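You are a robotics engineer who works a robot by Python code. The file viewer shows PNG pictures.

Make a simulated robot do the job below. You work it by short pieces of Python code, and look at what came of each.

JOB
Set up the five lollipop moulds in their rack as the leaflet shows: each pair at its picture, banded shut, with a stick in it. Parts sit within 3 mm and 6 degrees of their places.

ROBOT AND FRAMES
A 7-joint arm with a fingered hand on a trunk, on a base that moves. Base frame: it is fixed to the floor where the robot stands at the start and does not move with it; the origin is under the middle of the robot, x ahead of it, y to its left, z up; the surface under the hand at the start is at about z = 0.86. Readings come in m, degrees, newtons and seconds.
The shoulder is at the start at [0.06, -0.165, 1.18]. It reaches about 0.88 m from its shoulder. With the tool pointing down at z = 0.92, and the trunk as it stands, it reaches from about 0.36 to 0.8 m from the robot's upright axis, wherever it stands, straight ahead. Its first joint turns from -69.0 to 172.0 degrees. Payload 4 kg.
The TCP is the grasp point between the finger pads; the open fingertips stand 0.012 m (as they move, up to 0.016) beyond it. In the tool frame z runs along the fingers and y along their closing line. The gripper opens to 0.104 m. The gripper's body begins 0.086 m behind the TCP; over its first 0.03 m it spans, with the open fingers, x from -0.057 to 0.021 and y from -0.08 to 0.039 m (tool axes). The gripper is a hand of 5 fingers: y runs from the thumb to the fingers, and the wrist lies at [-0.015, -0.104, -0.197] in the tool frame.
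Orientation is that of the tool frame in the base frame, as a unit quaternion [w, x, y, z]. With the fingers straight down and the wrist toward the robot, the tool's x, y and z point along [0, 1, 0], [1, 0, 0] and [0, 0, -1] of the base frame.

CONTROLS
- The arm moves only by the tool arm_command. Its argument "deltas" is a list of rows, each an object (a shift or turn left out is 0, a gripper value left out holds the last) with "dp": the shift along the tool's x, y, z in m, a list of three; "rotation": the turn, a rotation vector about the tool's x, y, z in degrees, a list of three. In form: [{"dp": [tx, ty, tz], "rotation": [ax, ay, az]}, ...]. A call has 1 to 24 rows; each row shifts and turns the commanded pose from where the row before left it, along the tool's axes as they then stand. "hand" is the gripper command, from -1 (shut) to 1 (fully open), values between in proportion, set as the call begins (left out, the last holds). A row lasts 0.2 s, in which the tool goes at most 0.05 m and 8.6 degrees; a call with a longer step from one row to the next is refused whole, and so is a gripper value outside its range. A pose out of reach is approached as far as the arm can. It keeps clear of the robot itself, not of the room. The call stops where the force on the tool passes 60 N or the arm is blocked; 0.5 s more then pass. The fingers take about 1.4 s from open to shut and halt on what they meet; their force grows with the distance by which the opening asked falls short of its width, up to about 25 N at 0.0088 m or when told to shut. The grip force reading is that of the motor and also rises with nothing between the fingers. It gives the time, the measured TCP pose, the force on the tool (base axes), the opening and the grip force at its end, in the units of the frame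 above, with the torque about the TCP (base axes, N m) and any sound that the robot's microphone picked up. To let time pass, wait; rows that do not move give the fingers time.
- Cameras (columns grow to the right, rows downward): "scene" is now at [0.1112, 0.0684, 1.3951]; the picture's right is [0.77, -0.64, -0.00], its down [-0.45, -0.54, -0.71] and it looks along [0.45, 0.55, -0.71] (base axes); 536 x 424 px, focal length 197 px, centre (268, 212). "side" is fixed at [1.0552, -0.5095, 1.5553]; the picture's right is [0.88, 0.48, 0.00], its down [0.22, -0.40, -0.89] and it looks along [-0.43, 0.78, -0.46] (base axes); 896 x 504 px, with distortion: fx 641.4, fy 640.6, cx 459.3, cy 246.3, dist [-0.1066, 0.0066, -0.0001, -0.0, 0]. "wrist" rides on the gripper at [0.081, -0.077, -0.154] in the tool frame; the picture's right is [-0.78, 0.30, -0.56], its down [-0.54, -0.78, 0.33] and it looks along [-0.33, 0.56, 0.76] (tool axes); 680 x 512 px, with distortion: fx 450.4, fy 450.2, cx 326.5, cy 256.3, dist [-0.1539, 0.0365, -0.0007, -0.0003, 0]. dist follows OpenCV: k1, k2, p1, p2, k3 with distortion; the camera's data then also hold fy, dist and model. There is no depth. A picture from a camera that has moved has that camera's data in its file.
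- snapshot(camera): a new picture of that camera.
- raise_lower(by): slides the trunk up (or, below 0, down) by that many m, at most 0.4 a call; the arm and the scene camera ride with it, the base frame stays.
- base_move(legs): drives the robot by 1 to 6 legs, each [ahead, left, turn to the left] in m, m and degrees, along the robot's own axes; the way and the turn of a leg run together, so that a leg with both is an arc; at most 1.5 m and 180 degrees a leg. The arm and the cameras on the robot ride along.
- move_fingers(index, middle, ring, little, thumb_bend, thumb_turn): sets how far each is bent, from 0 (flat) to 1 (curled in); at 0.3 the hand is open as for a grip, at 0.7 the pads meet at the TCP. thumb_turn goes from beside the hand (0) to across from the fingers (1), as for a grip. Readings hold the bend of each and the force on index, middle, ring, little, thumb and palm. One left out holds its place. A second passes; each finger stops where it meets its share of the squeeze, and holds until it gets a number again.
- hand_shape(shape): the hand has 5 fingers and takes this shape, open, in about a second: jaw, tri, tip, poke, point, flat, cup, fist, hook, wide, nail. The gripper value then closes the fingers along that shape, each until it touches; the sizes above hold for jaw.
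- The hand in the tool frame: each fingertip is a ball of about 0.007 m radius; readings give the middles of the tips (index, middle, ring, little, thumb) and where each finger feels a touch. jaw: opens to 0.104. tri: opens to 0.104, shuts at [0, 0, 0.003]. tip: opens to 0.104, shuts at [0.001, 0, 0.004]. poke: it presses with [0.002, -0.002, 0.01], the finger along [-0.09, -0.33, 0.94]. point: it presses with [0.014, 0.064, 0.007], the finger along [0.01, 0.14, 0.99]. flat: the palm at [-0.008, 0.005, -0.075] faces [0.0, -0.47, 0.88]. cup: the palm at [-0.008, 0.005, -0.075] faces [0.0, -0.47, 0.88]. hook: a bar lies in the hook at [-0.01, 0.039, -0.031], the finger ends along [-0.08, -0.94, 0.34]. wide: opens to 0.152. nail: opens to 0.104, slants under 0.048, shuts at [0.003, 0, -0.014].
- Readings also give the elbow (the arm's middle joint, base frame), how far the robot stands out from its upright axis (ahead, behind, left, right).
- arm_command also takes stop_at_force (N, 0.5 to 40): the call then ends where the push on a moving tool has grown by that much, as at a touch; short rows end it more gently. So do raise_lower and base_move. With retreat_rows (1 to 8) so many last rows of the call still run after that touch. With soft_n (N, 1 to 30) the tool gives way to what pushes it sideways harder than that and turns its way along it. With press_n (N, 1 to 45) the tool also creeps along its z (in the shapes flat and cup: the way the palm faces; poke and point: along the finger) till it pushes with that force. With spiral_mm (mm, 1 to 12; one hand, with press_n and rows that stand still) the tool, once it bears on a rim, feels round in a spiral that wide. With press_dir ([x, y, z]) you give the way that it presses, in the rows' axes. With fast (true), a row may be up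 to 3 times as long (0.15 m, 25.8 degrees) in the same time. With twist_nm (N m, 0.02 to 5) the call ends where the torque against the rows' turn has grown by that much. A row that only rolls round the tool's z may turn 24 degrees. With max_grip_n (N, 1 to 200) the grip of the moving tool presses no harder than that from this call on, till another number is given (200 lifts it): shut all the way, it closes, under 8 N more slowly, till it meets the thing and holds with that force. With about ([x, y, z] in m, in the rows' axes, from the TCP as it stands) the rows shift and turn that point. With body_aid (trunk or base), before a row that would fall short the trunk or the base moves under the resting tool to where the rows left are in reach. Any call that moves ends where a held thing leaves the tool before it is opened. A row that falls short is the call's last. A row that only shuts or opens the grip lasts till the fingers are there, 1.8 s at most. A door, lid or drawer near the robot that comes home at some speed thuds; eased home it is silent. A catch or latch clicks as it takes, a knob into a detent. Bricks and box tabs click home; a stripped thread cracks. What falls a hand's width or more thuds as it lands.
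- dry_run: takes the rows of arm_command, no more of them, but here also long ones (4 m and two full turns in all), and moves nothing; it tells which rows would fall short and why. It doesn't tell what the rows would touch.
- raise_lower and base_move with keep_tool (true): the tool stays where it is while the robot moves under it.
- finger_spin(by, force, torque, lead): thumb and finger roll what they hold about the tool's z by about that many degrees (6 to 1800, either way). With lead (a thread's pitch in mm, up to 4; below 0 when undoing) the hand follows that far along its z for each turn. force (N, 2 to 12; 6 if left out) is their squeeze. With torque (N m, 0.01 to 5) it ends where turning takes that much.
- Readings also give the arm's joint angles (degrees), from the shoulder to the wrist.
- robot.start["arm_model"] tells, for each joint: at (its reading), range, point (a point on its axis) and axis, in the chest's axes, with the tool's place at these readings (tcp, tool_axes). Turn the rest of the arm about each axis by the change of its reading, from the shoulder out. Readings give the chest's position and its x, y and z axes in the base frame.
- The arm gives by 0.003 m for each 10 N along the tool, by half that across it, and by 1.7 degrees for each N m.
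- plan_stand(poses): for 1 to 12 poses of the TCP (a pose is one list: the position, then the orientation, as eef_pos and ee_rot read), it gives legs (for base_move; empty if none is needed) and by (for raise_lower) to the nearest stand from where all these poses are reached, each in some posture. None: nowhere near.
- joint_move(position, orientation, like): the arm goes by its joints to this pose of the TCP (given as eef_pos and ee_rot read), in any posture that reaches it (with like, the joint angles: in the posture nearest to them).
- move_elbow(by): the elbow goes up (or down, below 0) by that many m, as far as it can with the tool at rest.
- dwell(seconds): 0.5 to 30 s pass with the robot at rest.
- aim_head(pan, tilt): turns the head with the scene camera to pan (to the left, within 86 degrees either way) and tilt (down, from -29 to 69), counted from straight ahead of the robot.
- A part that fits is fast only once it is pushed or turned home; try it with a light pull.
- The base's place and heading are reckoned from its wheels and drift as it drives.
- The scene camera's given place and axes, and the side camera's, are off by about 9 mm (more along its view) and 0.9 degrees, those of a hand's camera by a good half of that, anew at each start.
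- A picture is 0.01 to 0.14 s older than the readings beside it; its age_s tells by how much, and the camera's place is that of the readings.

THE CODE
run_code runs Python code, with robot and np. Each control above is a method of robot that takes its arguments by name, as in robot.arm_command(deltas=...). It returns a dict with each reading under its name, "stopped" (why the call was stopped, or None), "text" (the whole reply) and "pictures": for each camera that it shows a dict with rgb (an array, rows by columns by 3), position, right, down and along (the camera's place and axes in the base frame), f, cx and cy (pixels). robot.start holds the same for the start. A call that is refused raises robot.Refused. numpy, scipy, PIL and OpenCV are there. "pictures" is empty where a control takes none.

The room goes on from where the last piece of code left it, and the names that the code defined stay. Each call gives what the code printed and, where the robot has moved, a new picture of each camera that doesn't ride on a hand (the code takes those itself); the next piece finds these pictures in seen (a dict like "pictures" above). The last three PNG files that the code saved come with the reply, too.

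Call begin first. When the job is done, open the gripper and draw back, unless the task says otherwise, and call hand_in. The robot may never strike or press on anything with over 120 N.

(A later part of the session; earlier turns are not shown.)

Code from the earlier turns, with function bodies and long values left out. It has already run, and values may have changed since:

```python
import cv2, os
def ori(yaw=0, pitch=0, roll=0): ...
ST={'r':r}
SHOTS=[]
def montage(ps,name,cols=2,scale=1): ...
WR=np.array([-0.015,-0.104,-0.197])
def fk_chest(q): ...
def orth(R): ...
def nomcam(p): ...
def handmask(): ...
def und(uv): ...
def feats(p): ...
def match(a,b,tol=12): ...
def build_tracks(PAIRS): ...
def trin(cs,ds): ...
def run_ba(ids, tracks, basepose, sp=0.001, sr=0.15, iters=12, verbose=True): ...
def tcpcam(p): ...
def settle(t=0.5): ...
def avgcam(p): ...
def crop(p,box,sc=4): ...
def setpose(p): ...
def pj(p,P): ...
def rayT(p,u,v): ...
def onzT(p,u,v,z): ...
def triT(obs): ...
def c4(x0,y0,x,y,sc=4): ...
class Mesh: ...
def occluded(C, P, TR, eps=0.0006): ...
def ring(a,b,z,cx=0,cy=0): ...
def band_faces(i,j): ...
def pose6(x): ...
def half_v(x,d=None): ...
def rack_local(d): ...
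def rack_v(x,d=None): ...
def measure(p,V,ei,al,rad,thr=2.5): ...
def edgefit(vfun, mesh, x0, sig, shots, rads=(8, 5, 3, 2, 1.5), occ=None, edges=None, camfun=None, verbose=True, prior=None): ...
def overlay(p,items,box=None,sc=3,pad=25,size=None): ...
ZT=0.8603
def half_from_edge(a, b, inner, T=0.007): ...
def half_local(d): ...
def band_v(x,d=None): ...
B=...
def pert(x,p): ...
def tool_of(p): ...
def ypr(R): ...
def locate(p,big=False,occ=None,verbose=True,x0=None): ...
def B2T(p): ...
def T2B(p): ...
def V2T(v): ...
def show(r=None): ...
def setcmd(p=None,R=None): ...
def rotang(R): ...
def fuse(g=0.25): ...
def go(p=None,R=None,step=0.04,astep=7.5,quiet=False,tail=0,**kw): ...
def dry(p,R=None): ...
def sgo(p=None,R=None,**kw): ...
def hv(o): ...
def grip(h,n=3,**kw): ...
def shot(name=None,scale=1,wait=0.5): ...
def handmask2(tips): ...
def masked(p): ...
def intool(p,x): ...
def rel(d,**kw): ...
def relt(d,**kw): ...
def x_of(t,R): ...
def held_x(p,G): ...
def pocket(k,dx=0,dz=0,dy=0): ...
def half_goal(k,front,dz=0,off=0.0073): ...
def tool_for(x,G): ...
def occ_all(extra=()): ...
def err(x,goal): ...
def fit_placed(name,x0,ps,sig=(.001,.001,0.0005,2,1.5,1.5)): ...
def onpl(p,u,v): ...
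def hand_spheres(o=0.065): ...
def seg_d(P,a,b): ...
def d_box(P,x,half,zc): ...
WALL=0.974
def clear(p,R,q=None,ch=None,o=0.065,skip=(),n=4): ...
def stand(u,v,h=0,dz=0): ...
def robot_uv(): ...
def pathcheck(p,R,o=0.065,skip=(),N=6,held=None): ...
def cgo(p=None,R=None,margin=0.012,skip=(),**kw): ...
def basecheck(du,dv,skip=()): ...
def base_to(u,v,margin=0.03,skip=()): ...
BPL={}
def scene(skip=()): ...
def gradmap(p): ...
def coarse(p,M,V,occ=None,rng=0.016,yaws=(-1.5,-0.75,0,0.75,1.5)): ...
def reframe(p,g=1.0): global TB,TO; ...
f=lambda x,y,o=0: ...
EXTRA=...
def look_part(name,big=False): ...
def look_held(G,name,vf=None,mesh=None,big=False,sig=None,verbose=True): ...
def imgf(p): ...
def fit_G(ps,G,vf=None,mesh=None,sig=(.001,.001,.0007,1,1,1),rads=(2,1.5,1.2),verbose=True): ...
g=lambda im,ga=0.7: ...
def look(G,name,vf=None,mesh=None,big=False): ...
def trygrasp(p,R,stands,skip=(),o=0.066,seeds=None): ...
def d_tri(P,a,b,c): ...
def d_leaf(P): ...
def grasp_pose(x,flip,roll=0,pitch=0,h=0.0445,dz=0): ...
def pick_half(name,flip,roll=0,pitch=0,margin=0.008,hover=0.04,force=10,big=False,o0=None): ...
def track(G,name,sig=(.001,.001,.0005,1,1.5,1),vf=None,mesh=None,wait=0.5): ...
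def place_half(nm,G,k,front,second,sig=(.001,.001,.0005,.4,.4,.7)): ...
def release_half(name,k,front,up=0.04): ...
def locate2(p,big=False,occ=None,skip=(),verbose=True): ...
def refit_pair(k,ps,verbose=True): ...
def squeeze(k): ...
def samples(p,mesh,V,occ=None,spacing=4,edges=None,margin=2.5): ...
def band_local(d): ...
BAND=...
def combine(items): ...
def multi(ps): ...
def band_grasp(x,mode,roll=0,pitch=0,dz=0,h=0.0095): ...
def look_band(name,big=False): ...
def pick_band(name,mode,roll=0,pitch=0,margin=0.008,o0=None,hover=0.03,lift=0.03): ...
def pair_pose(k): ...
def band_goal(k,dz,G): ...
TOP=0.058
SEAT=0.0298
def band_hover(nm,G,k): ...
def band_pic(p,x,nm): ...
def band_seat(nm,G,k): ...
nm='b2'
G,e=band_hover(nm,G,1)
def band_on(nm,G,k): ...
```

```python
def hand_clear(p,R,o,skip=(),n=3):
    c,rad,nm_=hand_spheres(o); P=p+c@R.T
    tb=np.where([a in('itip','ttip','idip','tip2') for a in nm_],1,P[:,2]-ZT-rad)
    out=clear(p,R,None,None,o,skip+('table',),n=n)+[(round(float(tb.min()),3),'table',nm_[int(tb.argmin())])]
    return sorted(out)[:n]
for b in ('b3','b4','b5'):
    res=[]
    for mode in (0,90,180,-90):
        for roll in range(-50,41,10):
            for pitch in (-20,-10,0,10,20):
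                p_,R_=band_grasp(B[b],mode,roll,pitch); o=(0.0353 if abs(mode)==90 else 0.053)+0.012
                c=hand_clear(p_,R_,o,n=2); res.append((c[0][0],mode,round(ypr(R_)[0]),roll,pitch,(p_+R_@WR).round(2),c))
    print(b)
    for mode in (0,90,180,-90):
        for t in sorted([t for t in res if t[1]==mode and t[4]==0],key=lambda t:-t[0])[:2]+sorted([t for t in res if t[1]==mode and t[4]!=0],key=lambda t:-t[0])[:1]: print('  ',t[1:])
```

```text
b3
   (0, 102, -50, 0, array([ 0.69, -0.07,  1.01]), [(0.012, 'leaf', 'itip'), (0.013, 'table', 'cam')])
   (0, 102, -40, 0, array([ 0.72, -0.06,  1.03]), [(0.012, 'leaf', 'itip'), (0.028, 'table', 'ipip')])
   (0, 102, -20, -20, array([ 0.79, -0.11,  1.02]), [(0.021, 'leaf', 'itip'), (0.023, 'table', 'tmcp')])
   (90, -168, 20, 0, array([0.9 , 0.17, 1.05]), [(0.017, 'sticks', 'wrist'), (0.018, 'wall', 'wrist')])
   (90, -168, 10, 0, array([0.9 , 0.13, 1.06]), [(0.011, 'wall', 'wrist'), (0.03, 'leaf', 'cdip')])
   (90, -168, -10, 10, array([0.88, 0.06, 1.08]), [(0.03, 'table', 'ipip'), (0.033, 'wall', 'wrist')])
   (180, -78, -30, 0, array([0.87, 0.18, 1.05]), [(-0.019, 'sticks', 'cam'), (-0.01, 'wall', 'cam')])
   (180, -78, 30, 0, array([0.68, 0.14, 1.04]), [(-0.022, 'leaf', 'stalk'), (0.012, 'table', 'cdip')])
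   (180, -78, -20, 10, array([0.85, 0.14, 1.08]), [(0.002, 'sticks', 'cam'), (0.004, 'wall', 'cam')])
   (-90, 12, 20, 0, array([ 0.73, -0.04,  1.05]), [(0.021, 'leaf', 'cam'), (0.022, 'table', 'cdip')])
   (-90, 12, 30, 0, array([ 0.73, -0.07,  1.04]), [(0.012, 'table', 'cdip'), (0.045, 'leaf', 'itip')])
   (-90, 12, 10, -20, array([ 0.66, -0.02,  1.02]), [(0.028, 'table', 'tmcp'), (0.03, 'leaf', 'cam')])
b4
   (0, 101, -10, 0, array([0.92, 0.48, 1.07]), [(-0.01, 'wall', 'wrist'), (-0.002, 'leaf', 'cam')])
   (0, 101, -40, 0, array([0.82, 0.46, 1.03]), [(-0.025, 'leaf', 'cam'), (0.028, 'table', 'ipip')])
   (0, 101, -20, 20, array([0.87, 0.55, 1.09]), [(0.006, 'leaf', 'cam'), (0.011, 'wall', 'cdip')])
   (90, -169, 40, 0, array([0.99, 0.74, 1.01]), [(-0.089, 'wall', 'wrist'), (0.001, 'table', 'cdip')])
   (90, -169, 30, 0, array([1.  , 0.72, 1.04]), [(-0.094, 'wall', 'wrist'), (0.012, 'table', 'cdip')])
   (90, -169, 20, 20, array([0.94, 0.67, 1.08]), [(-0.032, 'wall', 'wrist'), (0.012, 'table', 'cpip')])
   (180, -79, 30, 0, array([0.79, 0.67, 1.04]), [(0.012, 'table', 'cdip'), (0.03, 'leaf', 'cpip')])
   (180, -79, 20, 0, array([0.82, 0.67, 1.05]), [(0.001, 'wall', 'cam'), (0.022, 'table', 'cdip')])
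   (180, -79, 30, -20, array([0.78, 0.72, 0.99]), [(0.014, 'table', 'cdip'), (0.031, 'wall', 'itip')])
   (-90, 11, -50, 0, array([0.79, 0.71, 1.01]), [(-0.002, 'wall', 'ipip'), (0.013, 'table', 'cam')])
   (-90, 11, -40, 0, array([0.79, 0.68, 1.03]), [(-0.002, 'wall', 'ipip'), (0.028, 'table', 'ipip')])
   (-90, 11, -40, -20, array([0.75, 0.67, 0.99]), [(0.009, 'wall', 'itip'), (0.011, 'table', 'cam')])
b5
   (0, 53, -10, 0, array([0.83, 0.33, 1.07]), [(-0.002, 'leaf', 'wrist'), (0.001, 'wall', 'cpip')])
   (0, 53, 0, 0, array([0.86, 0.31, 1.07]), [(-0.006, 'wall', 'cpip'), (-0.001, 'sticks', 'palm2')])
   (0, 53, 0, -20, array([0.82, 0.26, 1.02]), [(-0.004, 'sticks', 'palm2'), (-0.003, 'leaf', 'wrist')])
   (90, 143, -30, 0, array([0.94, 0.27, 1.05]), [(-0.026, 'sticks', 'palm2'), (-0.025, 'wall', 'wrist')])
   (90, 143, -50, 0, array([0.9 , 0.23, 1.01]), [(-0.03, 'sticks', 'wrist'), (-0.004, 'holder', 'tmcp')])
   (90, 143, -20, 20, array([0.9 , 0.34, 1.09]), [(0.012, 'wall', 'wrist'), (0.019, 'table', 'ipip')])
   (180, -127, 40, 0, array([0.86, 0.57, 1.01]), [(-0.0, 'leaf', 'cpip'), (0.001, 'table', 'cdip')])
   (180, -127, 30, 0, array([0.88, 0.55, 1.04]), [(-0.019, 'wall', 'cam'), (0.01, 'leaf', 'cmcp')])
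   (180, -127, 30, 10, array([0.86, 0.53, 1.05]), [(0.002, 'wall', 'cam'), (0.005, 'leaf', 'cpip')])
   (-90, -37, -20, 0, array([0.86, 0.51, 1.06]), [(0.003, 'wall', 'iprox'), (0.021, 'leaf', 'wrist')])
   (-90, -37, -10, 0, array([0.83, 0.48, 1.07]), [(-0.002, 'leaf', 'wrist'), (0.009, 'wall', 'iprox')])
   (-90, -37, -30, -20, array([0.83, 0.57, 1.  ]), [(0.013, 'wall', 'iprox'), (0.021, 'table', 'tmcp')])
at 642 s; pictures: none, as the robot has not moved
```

```python
r=cgo([0.48,0.43,1.0],margin=0.005,quiet=True)
r=cgo([0.55,0.05,1.0],ori(12,roll=20))
r=base_to(0.17,0.38)
p=shot(); locate2(p,big=True); reframe(p)
nm='b3'
r=cgo([0.80,0.04,0.96],ori(12,roll=20))
G=pick_band(nm,-90,roll=20)
```

```text
clear ((0.059, 'grn1', 'ttip'), np.float64(0.46))
t 645.3 stop None p [0.5527 0.0521 1.0016] ypr [12.4 -0.2 20.2] F [0.5 0.3 0.4] open 0.0487 gf 0.0 ff 0.1 0.0 J [102, 80, -105, 90, 115, -52, -5]
  base clear (0.085, 'leaf', 'itip')
t 648.3 stop None p [0.7092 0.0093 1.0018] ypr [12.4 -0.2 20. ] F [-0.2  0.   0.1] open 0.0487 gf 0.0 ff 0.1 0.0 J [102, 80, -105, 91, 114, -52, -5]
  robot [ 0.1743  0.3797 -0.513 ]
shot 182
  loc n 224 inl 0.99 med 0.08 d [-2.9   1.23 -0.65] [ 0.02  0.04 -0.19] tool [0.7066 0.0109 1.0017] [12.25 -0.18 19.91]
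  clear ((0.075, 'leaf', 'cam'), np.float64(1.0))
t 650.5 stop None p [0.8007 0.0404 0.9594] ypr [11.9  0.1 19.9] F [-0.2 -0.2  0.1] open 0.0485 gf 0.2 ff 0.1 0.1 J [94, 63, -103, 72, 120, -47, -9]
  clear ((0.03, 'table', 'itip'), np.float64(1.0))
t 652.0 stop None p [0.8126 0.0594 0.9011] ypr [11.8  0.1 19.9] F [ 0.5  0.6 -0.5] open 0.0485 gf 0.0 ff 0.1 0.0 J [86, 59, -102, 69, 121, -40, -11]
shot 183
  no landmarks; tool [0.8132 0.0608 0.9013]
  band b3 n 124 inl 0.98 [  0.8119   0.0604   0.8603 101.8675] d [ 0.2 -2.3]
  clear ((0.023, 'leaf', 'cam'), np.float64(1.0))
t 654.1 stop None p [0.8126 0.0594 0.8758] ypr [11.8  0.1 19.9] F [ 0.1 -0.3 -0.1] open 0.0485 gf 0.1 ff 0.1 0.0 J [82, 58, -101, 68, 122, -38, -14]
shot 184
  no landmarks; tool [0.8121 0.0603 0.8762]
  band b3 n 153 inl 0.89 [  0.8124   0.0602   0.8603 101.9958] d [ 0.6 -0.2]
  residual [ 1.21 -1.15 -3.66]
t 656.8 stop None p [0.8137 0.0582 0.8724] ypr [12.4 -0.3 19.9] F [ 0.1 -0.2  1.4] open 0.0406 gf 0.0 ff 0.0 2.4 J [82, 58, -100, 67, 123, -38, -16]
   tips [0.0004, 0.0281, 0.0041] [0.001, -0.0302, 0.0033]
t 658.7 stop None p [0.8128 0.0578 0.8721] ypr [12.4 -0.1 19.8] F [-1.  -0.4  3. ] open 0.0306 gf 8.1 ff 7.8 10.9 J [82, 58, -100, 67, 123, -38, -16]
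   tips [-0.0003, 0.02, 0.0038] [0.0007, -0.0238, 0.0027]
shot 185
  G fit n 129 inl 1.00 G [-1.51 -1.42 12.38] d [ 1.54 -0.82  0.46] [ 0.3  -0.58  1.48]
at 660 s; pictures: scene, side, a.png
```

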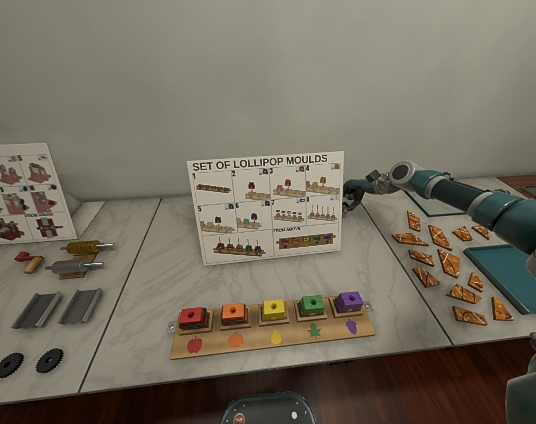

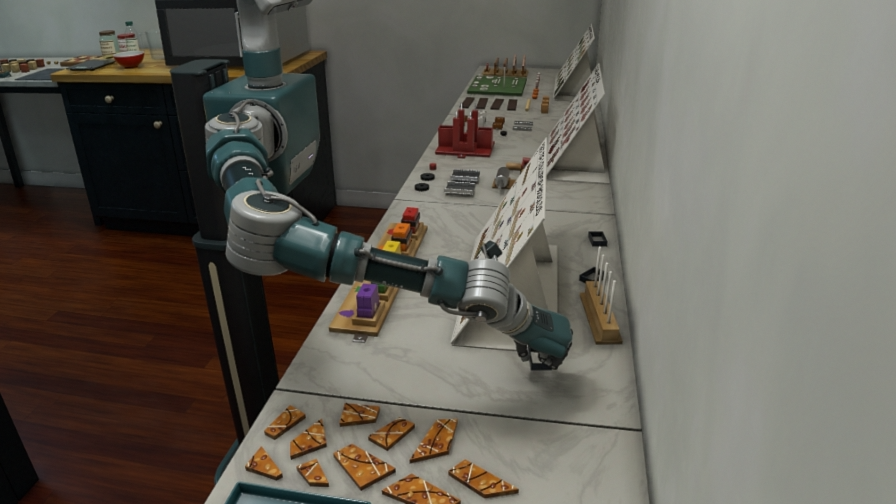

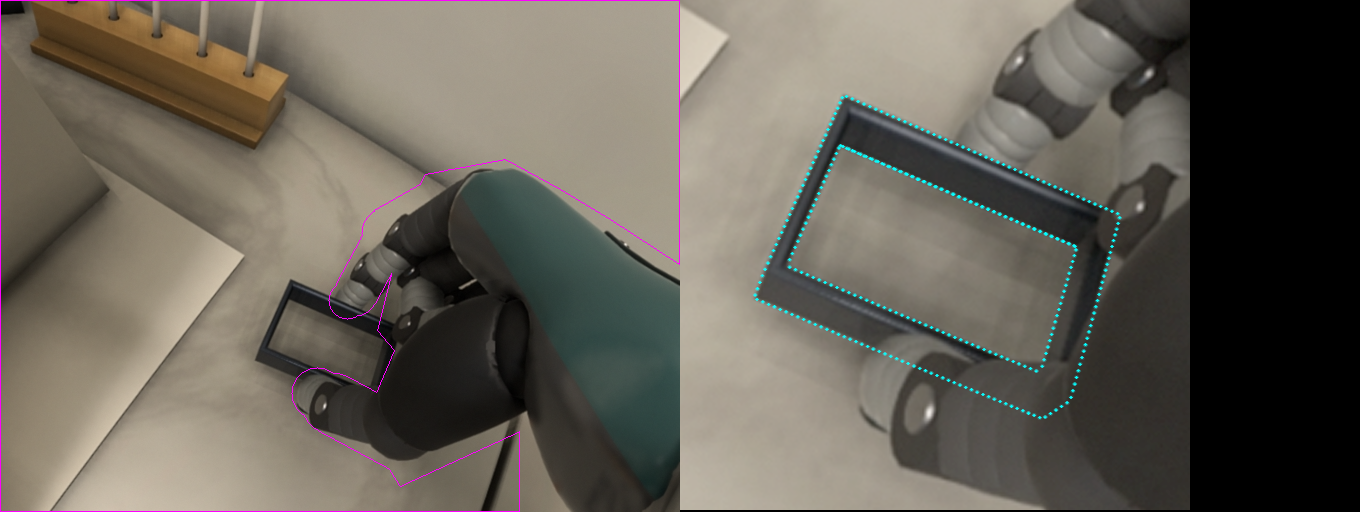

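```python
r=cgo([0.78,0.02,1.0],step=0.02,quiet=True)
r=cgo([0.68,0.02,1.01],step=0.03,quiet=True)
r=base_to(0.01,0.42)
r=cgo([0.485,0.16,1.0],ori(1,roll=20),step=0.03,quiet=True)
p,x=look(G,nm,band_v,BAND,big=True)
G,e=band_hover(nm,G,4)
print(clear(*tool_for(band_goal(4,SEAT,G),G),o=0.03,n=4))
```

```text
base clear (0.086, 'leaf', 'itip')
t 666.2 stop None p [0.5145 0.0577 1.0088] ypr [12.1 -0.2 19.9] F [ 0.   0.1 -0.4] open 0.0299 gf 3.9 ff 3.8 3.8 J [96, 85, -96, 97, 111, -54, -1]
  robot [ 0.0082  0.4215 -1.0039]
shot 186
  loc n 872 inl 0.89 med 0.18 d [ 2.83 -1.97 -0.33] [0.02 0.06 0.3 ] tool [0.4883 0.1566 0.9998] [ 1.69 -0.02 20.  ]
  clear ((0.029, 'pur1', 'ttip'), np.float64(1.0))
t 669.2 stop None p [0.4832 0.1626 0.9711] ypr [ 1.7 -0.6 20.5] F [-0.1 -0.2 -0.7] open 0.0287 gf 3.6 ff 4.0 4.0 J [90, 86, -97, 122, 77, -43, 45]
shot 187
  loc n 914 inl 0.85 med 0.15 d [-0.13 -0.72 -0.47] [ 0.03  0.03 -0.01] tool [0.4835 0.1627 0.9706] [ 1.72 -0.54 20.55]
  track n 133 inl 0.96 d [ 0.31 -0.47  0.17] [-0.18 -0.31 -0.68]
   pur1 n 29 inl 0.90 (array([-6.99, -0.29,  0.  ]), array([ 0. ,  0. , -0.3]))
   pur2 n 44 inl 0.91 (array([6.83, 0.33, 0.  ]), array([ 0.  ,  0.  , -0.41]))
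shot 188
  loc n 973 inl 0.86 med 0.15 d [-0.29  0.48  0.5 ] [ 0.11 -0.03 -0.06] tool [0.4837 0.1618 0.945 ] [ 1.2  -0.53 21.15]
   (array([-0.17,  0.18, -0.34]), array([ 0.27, -0.14, -0.02]))
[(-0.003, 'pur1', 'ttip'), (0.002, 'pur2', 'itip'), (0.042, 'table', 'itip'), (0.057, 'grn1', 'itip')]
at 672 s; pictures: scene, side, a.png
```

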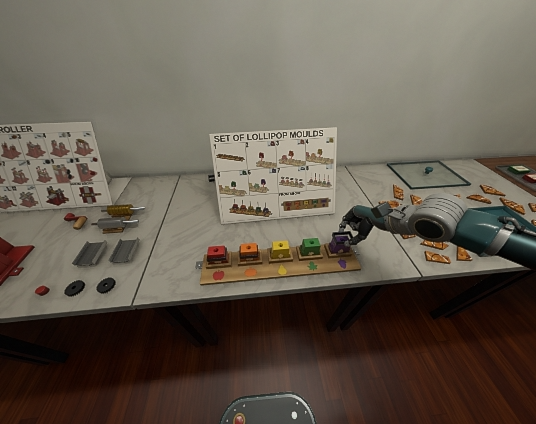

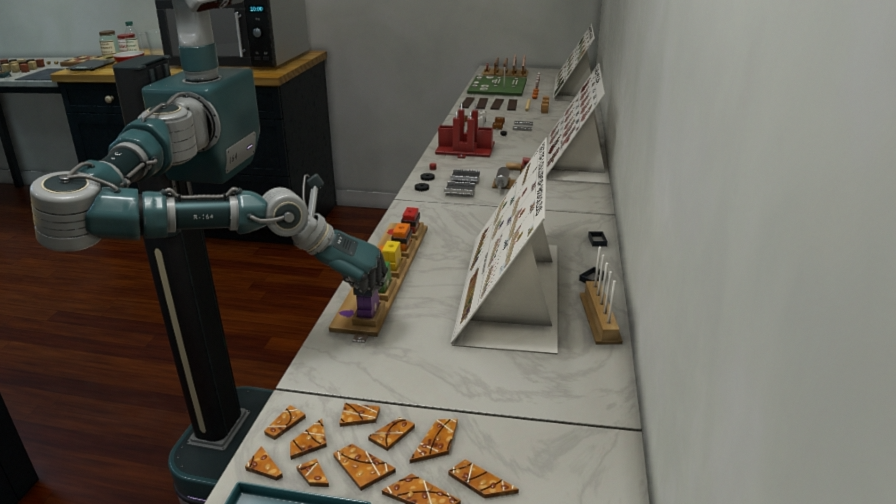

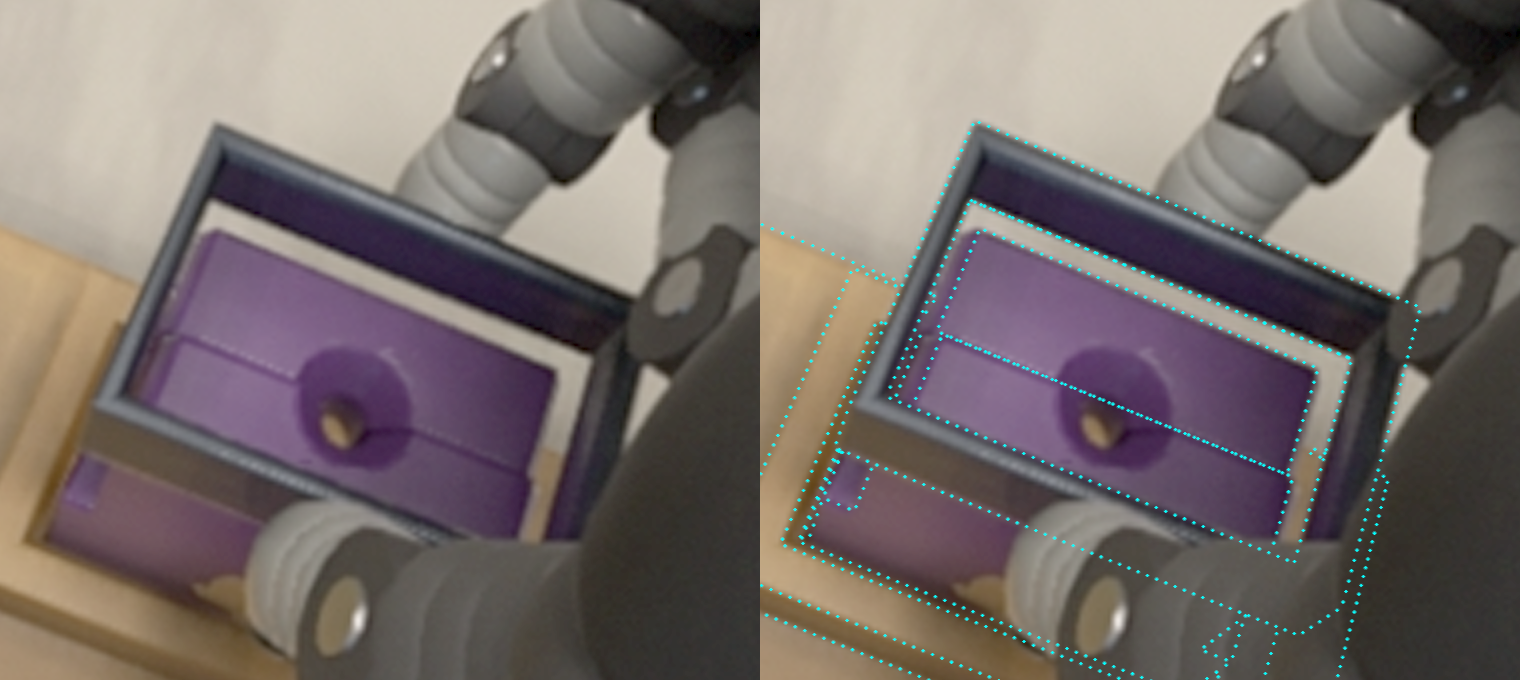

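```python
band_on(nm,G,4)
```

```text
t 674.9 stop None p [0.4851 0.1628 0.9352] ypr [ 1.3 -0.5 21.1] F [-0.7  0.1 -0.8] open 0.0287 gf 3.5 ff 4.1 3.9 J [86, 85, -99, 120, 72, -37, 47]
shot 189
  loc n 971 inl 0.86 med 0.17 d [-0.66 -0.53 -1.3 ] [ 0.06 -0.04 -0.02] tool [0.484  0.1624 0.9339] [ 1.21 -0.53 21.18]
  track n 76 inl 0.88 d [-0.11  0.29  0.29] [ 0.04  0.07 -0.03]
  on (array([ 0.47,  0.8 , -8.79]), array([ 0.37, -0.12,  0.04]))
t 678.7 stop stopped in row 14: the force on the tool changed by as much as was asked; the commanded pose now lies on the row's line, as far along as the tool got p [0.4851 0.1607 0.9129] ypr [ 1.3 -0.5 20.5] F [-0.1 -0.   2.8] open 0.0301 gf 6.9 ff 7.5 7.5 J [84, 84, -100, 119, 69, -35, 49]
shot 190
  loc n 1032 inl 0.88 med 0.18 d [ 0.18 -0.04  0.73] [0.11 0.   0.07] tool [0.4845 0.1613 0.914 ] [ 1.25 -0.45 20.8 ]
  seat (array([ 0.67, -0.47, -0.18]), array([-0.08, -0.07,  0.03]))
t 680.5 stop None p [0.485  0.1605 0.9132] ypr [ 1.2 -0.6 20.6] F [ 0.1 -0.2 -0.1] open 0.0363 gf 0.1 ff 0.0 0.2 J [84, 84, -100, 119, 69, -35, 49]
   tips [0.0, 0.0254, 0.0039] [0.0, -0.0272, 0.0038]
t 681.5 stop None p [0.485  0.1605 0.9132] ypr [ 1.2 -0.6 20.6] F [-0.3  0.2  0.3] open 0.048 gf 0.1 ff 0.0 0.1 J [84, 84, -100, 119, 69, -35, 49]
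   tips [0.0, 0.0309, 0.0043] [-0.0008, -0.0331, 0.0036]
shot 191
  loc n 1011 inl 0.85 med 0.21 d [-0.03 -0.26 -0.69] [ 0.1   0.09 -0.03] tool [0.4846 0.1618 0.9692] [ 1.19 -0.43 20.7 ]
  band on pair 4 n 57 inl 0.89 (array([-0.13, -0.32,  0.99]), array([-1.68, -1.88, -0.73]))
at 684 s; pictures: scene, side, a.png, b.png
```

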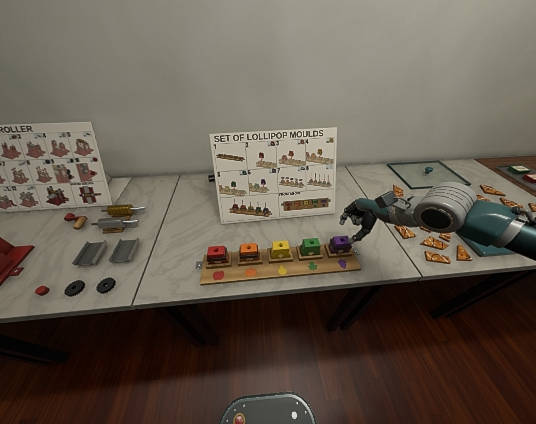

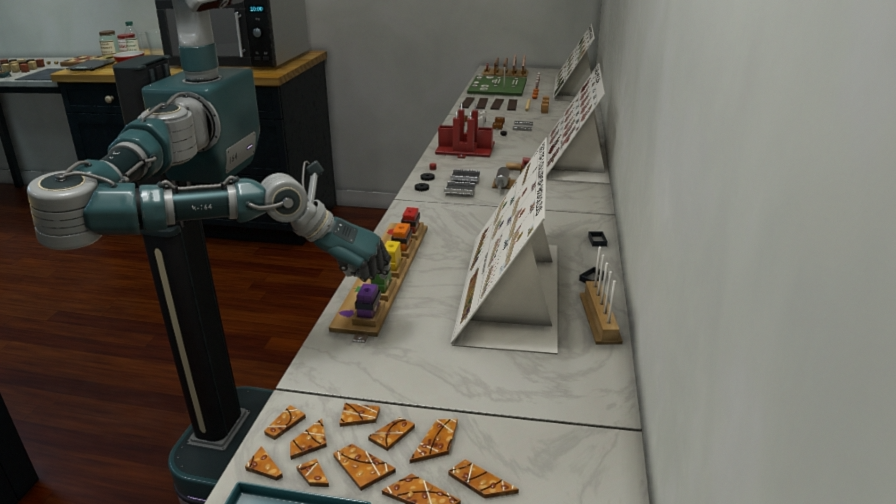

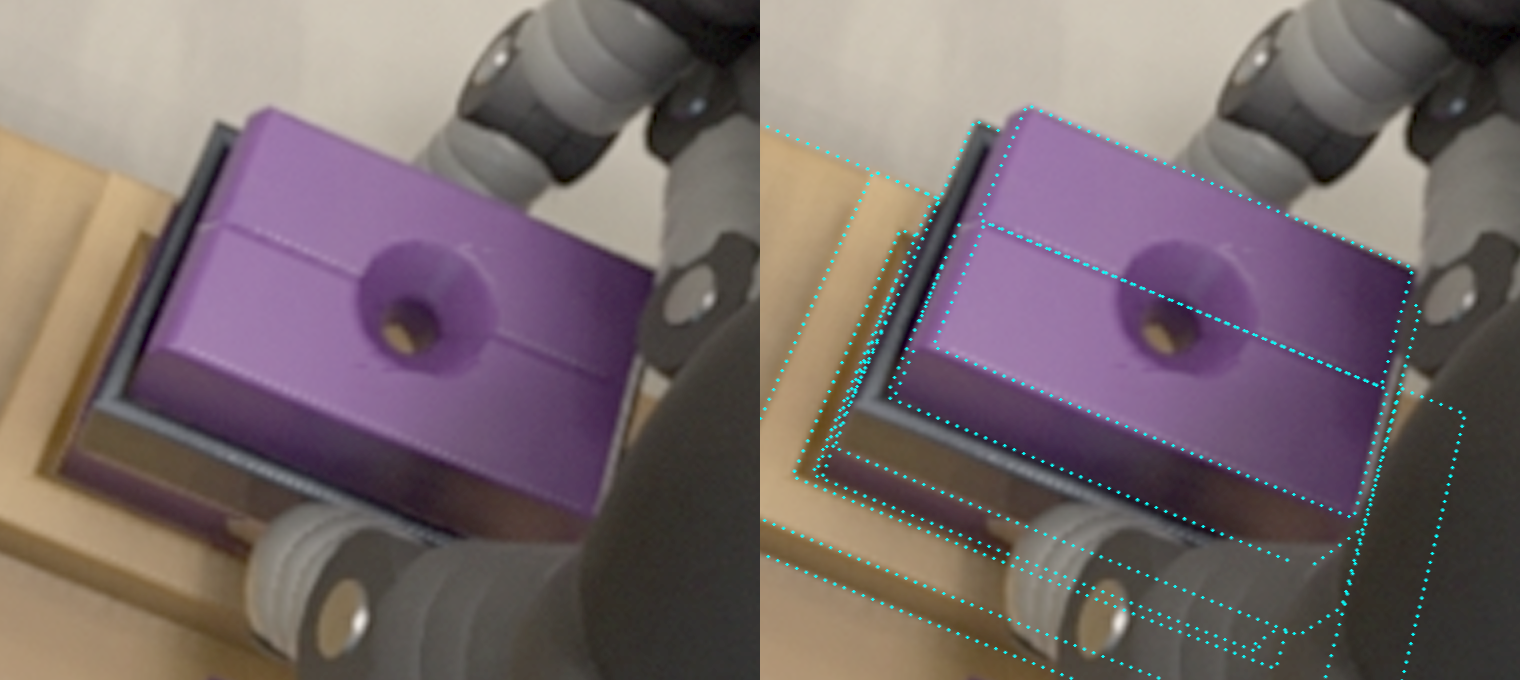

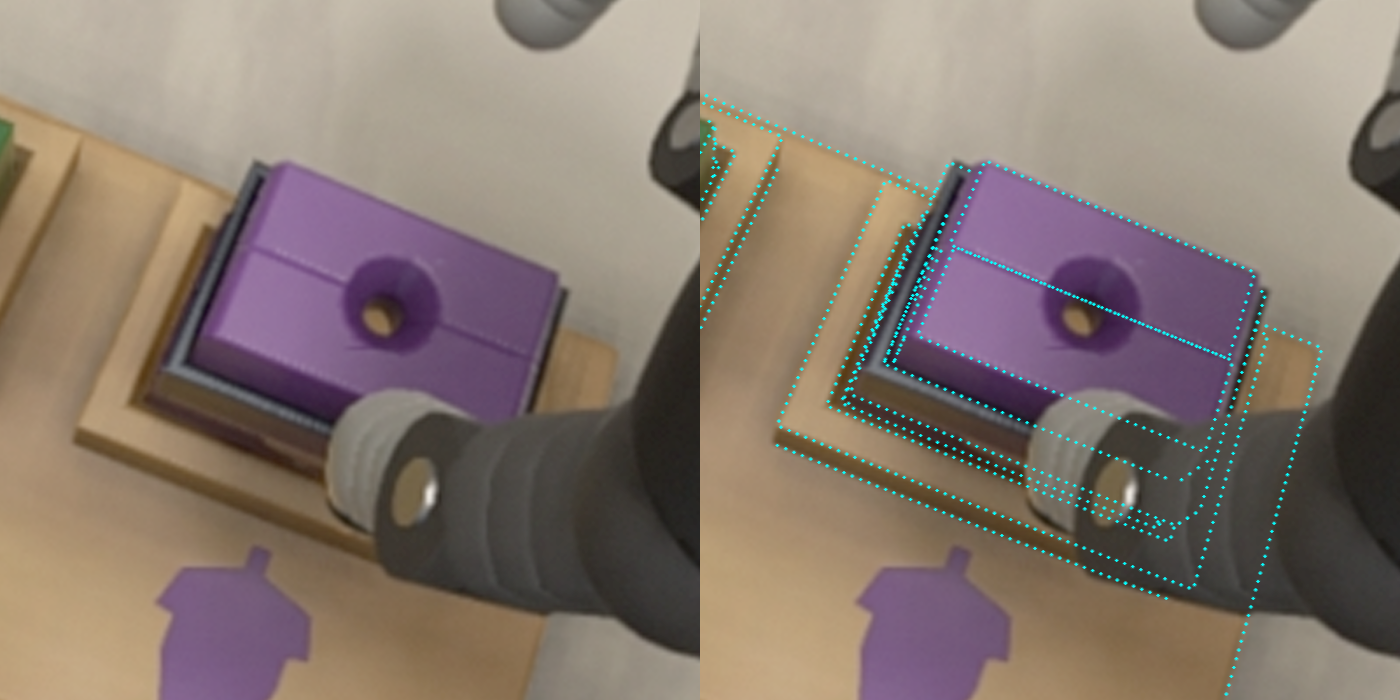

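```python
def holder_local(d):
    a1,b1,h1,a2,b2,h2=d
    return np.array(ring(a1,b1,0)+ring(a1,b1,h1)+ring(a2,b2,h1)+ring(a2,b2,h2))
HOLD=Mesh(band_faces(0,4)+band_faces(4,8)+band_faces(8,12)+[[12,13,14,15]],[(4*j+i,4*j+(i+1)%4) for j in (0,1,3) for i in range(4)]+[(8+i,12+i) for i in range(4)]+[(i,4+i) for i in range(4)])
OD=np.array([0.026,0.086,0.006,0.014,0.086,0.04]);OX=np.array([0.920,0.255,ZT,10.5,0,0])
def hold_v(x,d=None):
    t,R=pose6(x); return holder_local(OD if d is None else d)@R.T+t
ps=[SHOTS[i] for i in (50,51,52,54,105,127,131,185)]
def multi(ps,o=12):
    idx={p['id']:i for i,p in enumerate(ps)}
    def cf(x,p):
        q=dict(p); i=idx[p['id']]; q['C']=p['C']+np.r_[x[o+2*i:o+2+2*i],0]; return q
    return cf
x,info=edgefit(lambda x:hold_v(x[:6],x[6:12]),HOLD,np.r_[OX,OD,np.zeros(2*len(ps))],[.004,.004,0,3,0,0,.003,.004,.002,.003,.004,.004]+[0.0007]*(2*len(ps)),ps,rads=(7,5,4,3,2,1.5,1.2),camfun=multi(ps))
print(x[:4],(x[6:12]*1000).round(1),(x[12:]*1000).round(1)); OX=x[:6].copy();OD=x[6:12].copy(); PSH=[multi(ps)(x,p) for p in ps]
montage([cv2.resize(g(overlay(p,[(HOLD,hold_v(OX))],sc=2,pad=40),0.7),(440,440)) for p in PSH],'a.png',cols=4)
p=SHOTS[103]
print('nb leaflet corner',onzT(p,61,33,ZT),'roller ends',onzT(p,152,165,ZT+0.025),onzT(p,95,219,ZT+0.025),onzT(p,47,316,ZT+0.01))
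p=SHOTS[119]; print(onzT(p,425,150,ZT))
```

```text
fit n 1079 / 1265 med 0.17 inl 0.73
[ 0.9181  0.2528  0.8603 10.6309] [24.8 84.9  6.8 14.7 84.9 42.4] [ 0.5 -0.2  0.5  0.1  0.9  0.6  0.9  0.3  0.2 -0.  -1.3 -0.8 -1.2 -0.3 -0.5  0.5]
nb leaflet corner [0.7736 0.9656 0.8603] roller ends [0.7193 0.8184 0.8853] [0.6537 0.8167 0.8853] [0.5845 0.795  0.8703]
[0.7783 0.9779 0.8603]
at 684 s; pictures: a.png
```

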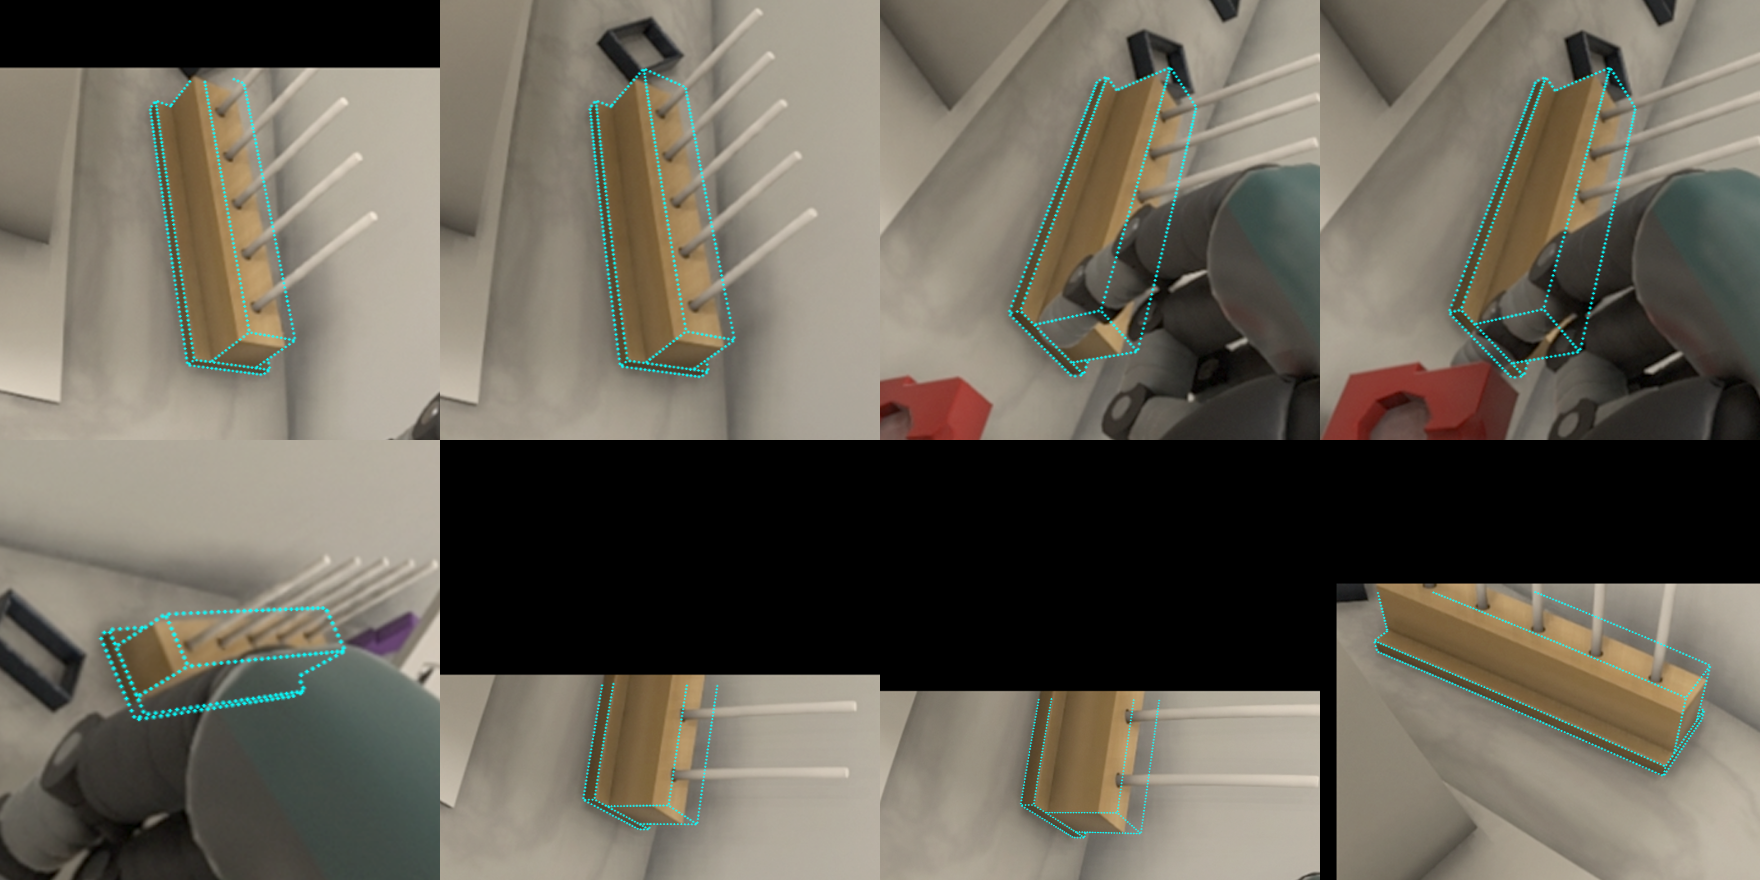

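```python
import inspect
print(EXTRA, WALL)
print(B)
print(robot_uv())
```

```text
{'holder': (array([ 0.919 ,  0.251 ,  0.8603, 12.    ,  0.    ,  0.    ]), [0.026, 0.088, 0.02], 0.02), 'sticks': (array([ 0.919 ,  0.251 ,  0.8603, 12.    ,  0.    ,  0.    ]), [0.004, 0.07, 0.064], 0.064)} 0.974
{'b1': array([ 0.561 ,  0.0573,  0.8603, 91.8253,  0.    ,  0.    ]), 'b2': array([  0.6577,   0.0331,   0.8603, 132.5376,   0.    ,   0.    ]), 'b3': array([  0.8124,   0.0602,   0.8603, 101.9958,   0.    ,   0.    ]), 'b5': array([ 0.9056,  0.4032,  0.8603, 53.1856,  0.    ,  0.    ]), 'b4': array([  0.9182,   0.5861,   0.8603, 100.8489,   0.    ,   0.    ])}
(np.float64(0.009774248654908746), np.float64(0.41711706348586475), np.float64(-0.7026730113190602))
at 684 s; pictures: none, as the robot has not moved
```

```python
from PIL import Image
a=robot.snapshot(camera='side')['pictures']['side']['rgb']; Image.fromarray(a).resize((1792,1008),Image.LANCZOS).save('a.png')
b=robot.snapshot(camera='scene')['pictures']['scene']['rgb']; Image.fromarray(b).resize((1072,848),Image.LANCZOS).save('b.png')
print(len(SHOTS))
```

```text
192
at 684 s; pictures: a.png, b.png
```

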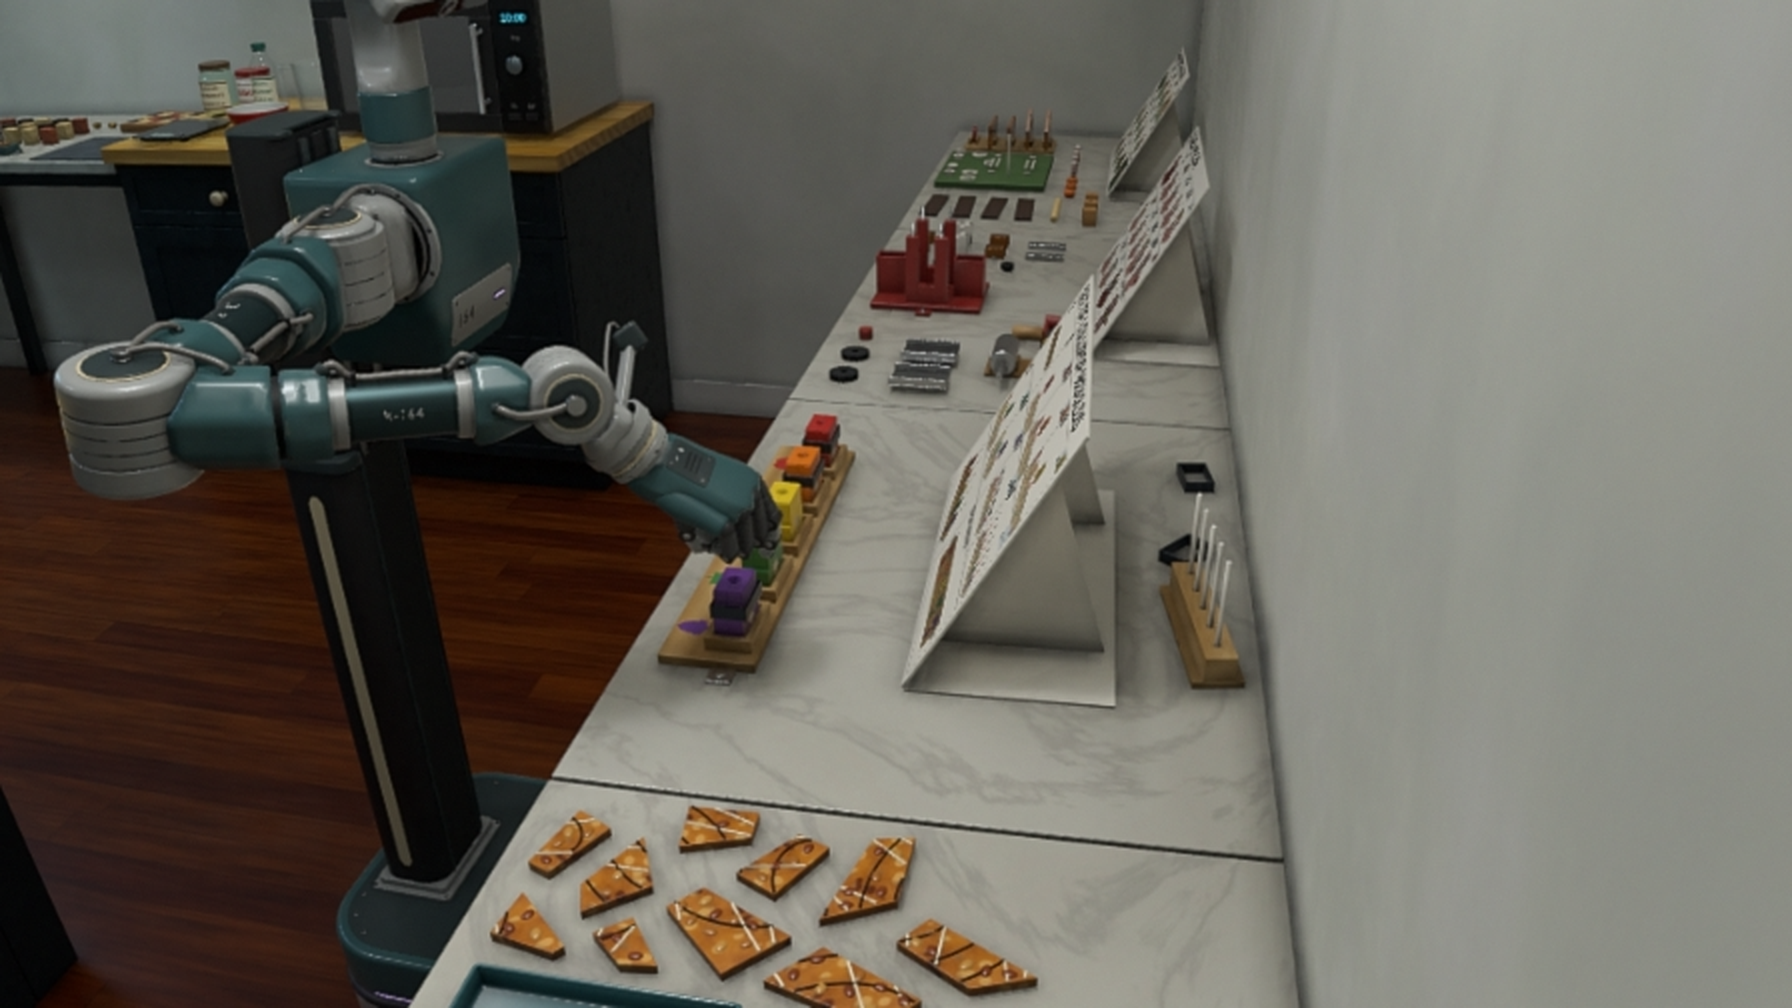

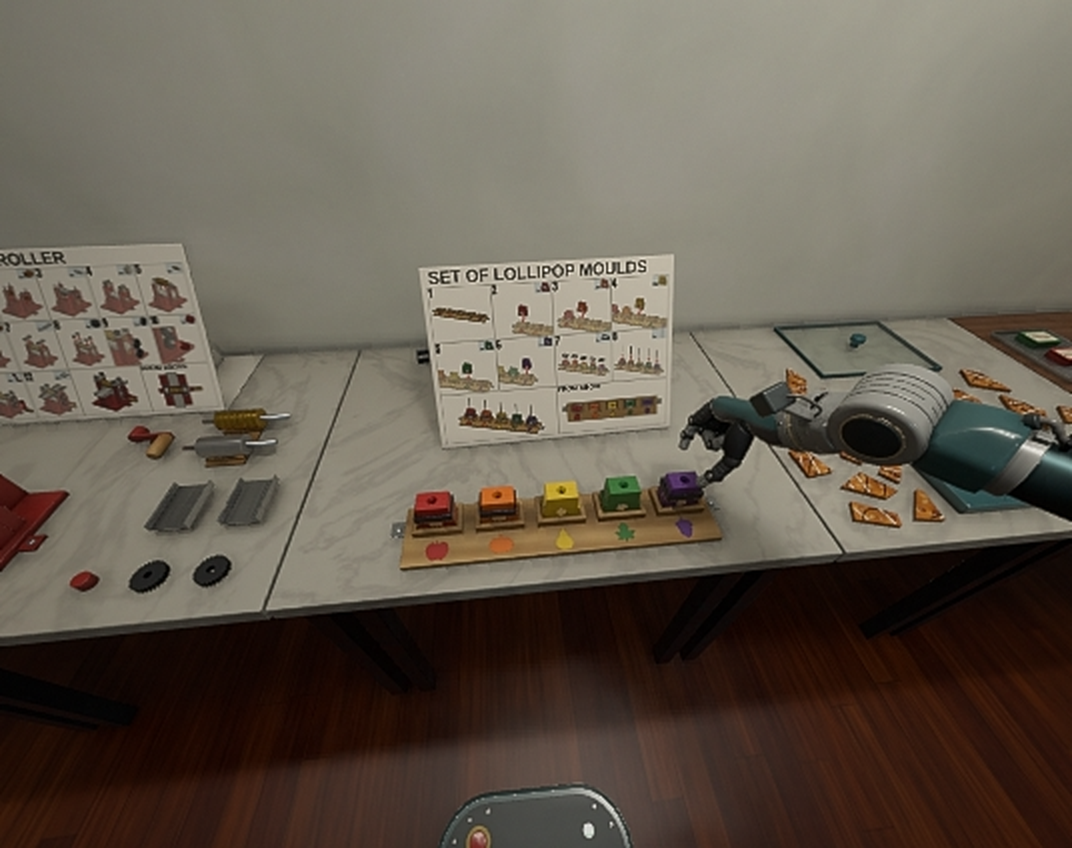

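```python
print(OX,OD, len(PSH))
EXTRA['leaf2']=(np.array([0.875,1.18,ZT,0,0,0]),[0.10,0.215,0.135],0.135)
EXTRA['rollers']=(np.array([0.62,0.90,ZT,0,0,0]),[0.17,0.105,0.035],0.035)
EXTRA['redm']=(np.array([0.53,1.15,ZT,0,0,0]),[0.13,0.13,0.09],0.09)
def wall_grasp(x,psi,pitch,roll,h=0.0095,side=-1,along=0.0):
    # pinch one long wall; closing line approx across wall
    a=np.radians(x[3]); L=np.array([np.cos(a),np.sin(a),0]); N=np.array([np.sin(a),-np.cos(a),0])
    if N[0]<0: N=-N
    R=ori(psi,pitch,roll); c=np.array([x[0],x[1],ZT+h])+side*N*0.016+along*L
    return c-R@np.array([0.0002,-0.0006,0.003]),R
import itertools,time
t0=time.time();res=[]
for psi,pi_,ro in itertools.product([11],[0,-10,-20],[-10,-20,-30]):
    p,R=wall_grasp(B['b4'],psi,pi_,ro)
    print(psi,pi_,ro,hand_clear(p,R,0.018))
for ro in (15,20,25,30):
    p,R=band_grasp(B['b4'],180,roll=ro); print('m180',ro,hand_clear(p,R,0.069))
print(time.time()-t0)
print(BAND.V.round(4) if hasattr(BAND,'V') else dir(BAND)); print(band_v(np.zeros(6)).round(4))
```

```text
[ 0.9181  0.2528  0.8603 10.6309  0.      0.    ] [0.0248 0.0849 0.0068 0.0147 0.0849 0.0424] 8
11 0 -10 [(-0.003, 'leaf', 'wrist'), (0.012, 'wall', 'cpip'), (0.038, 'table', 'ipip')]
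11 0 -20 [(0.014, 'wall', 'cpip'), (0.023, 'leaf', 'wrist'), (0.036, 'table', 'ipip')]
11 0 -30 [(0.016, 'wall', 'cpip'), (0.033, 'table', 'ipip'), (0.049, 'rollers', 'cam')]
11 -10 -10 [(-0.018, 'leaf', 'wrist'), (0.022, 'wall', 'cpip'), (0.036, 'table', 'tmcp')]
11 -10 -20 [(0.012, 'leaf', 'wrist'), (0.025, 'wall', 'cpip'), (0.034, 'table', 'tmcp')]
11 -10 -30 [(0.027, 'wall', 'cpip'), (0.03, 'table', 'tmcp'), (0.045, 'leaf', 'wrist')]
11 -20 -10 [(-0.028, 'leaf', 'wrist'), (0.029, 'table', 'tmcp'), (0.032, 'wall', 'cpip')]
11 -20 -20 [(0.005, 'leaf', 'wrist'), (0.027, 'table', 'tmcp'), (0.036, 'wall', 'cpip')]
11 -20 -30 [(0.023, 'table', 'tmcp'), (0.038, 'wall', 'itip'), (0.039, 'leaf', 'wrist')]
m180 15 [(-0.015, 'wall', 'cam'), (0.027, 'table', 'cdip'), (0.045, 'leaf', 'cpip')]
m180 20 [(0.001, 'wall', 'cam'), (0.022, 'table', 'cdip'), (0.04, 'leaf', 'cpip')]
m180 25 [(0.016, 'wall', 'cam'), (0.017, 'table', 'cdip'), (0.035, 'leaf', 'cpip')]
m180 30 [(0.012, 'table', 'cdip'), (0.03, 'leaf', 'cpip'), (0.031, 'wall', 'itip')]
0.02878284454345703
['E', 'F', '__class__', '__delattr__', '__dict__', '__dir__', '__doc__', '__eq__', '__firstlineno__', '__format__', '__ge__', '__getattribute__', '__getstate__', '__gt__', '__hash__', '__init__', '__init_subclass__', '__le__', '__lt__', '__module__', '__ne__', '__new__', '__reduce__', '__reduce_ex__', '__repr__', '__setattr__', '__sizeof__', '__static_attributes__', '__str__', '__subclasshook__', '__weakref__', 'sil', 'tri']
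[[-0.0265 -0.0177  0.    ]
 [ 0.0265 -0.0177  0.    ]
 [ 0.0265  0.0177  0.    ]
 [-0.0265  0.0177  0.    ]
 [-0.0265 -0.0177  0.0131]
 [ 0.0265 -0.0177  0.0131]
 [ 0.0265  0.0177  0.0131]
 [-0.0265  0.0177  0.0131]
 [-0.0241 -0.0152  0.0131]
 [ 0.0241 -0.0152  0.0131]
 [ 0.0241  0.0152  0.0131]
 [-0.0241  0.0152  0.0131]
 [-0.0236 -0.0148  0.0122]
 [ 0.0236 -0.0148  0.0122]
 [ 0.0236  0.0148  0.0122]
 [-0.0236  0.0148  0.0122]
 [-0.0236 -0.0148  0.0009]
 [ 0.0236 -0.0148  0.0009]
 [ 0.0236  0.0148  0.0009]
 [-0.0236  0.0148  0.0009]
 [-0.0241 -0.0152  0.    ]
 [ 0.0241 -0.0152  0.    ]
 [ 0.0241  0.0152  0.    ]
 [-0.0241  0.0152  0.    ]]
at 684 s; pictures: none, as the robot has not moved
```

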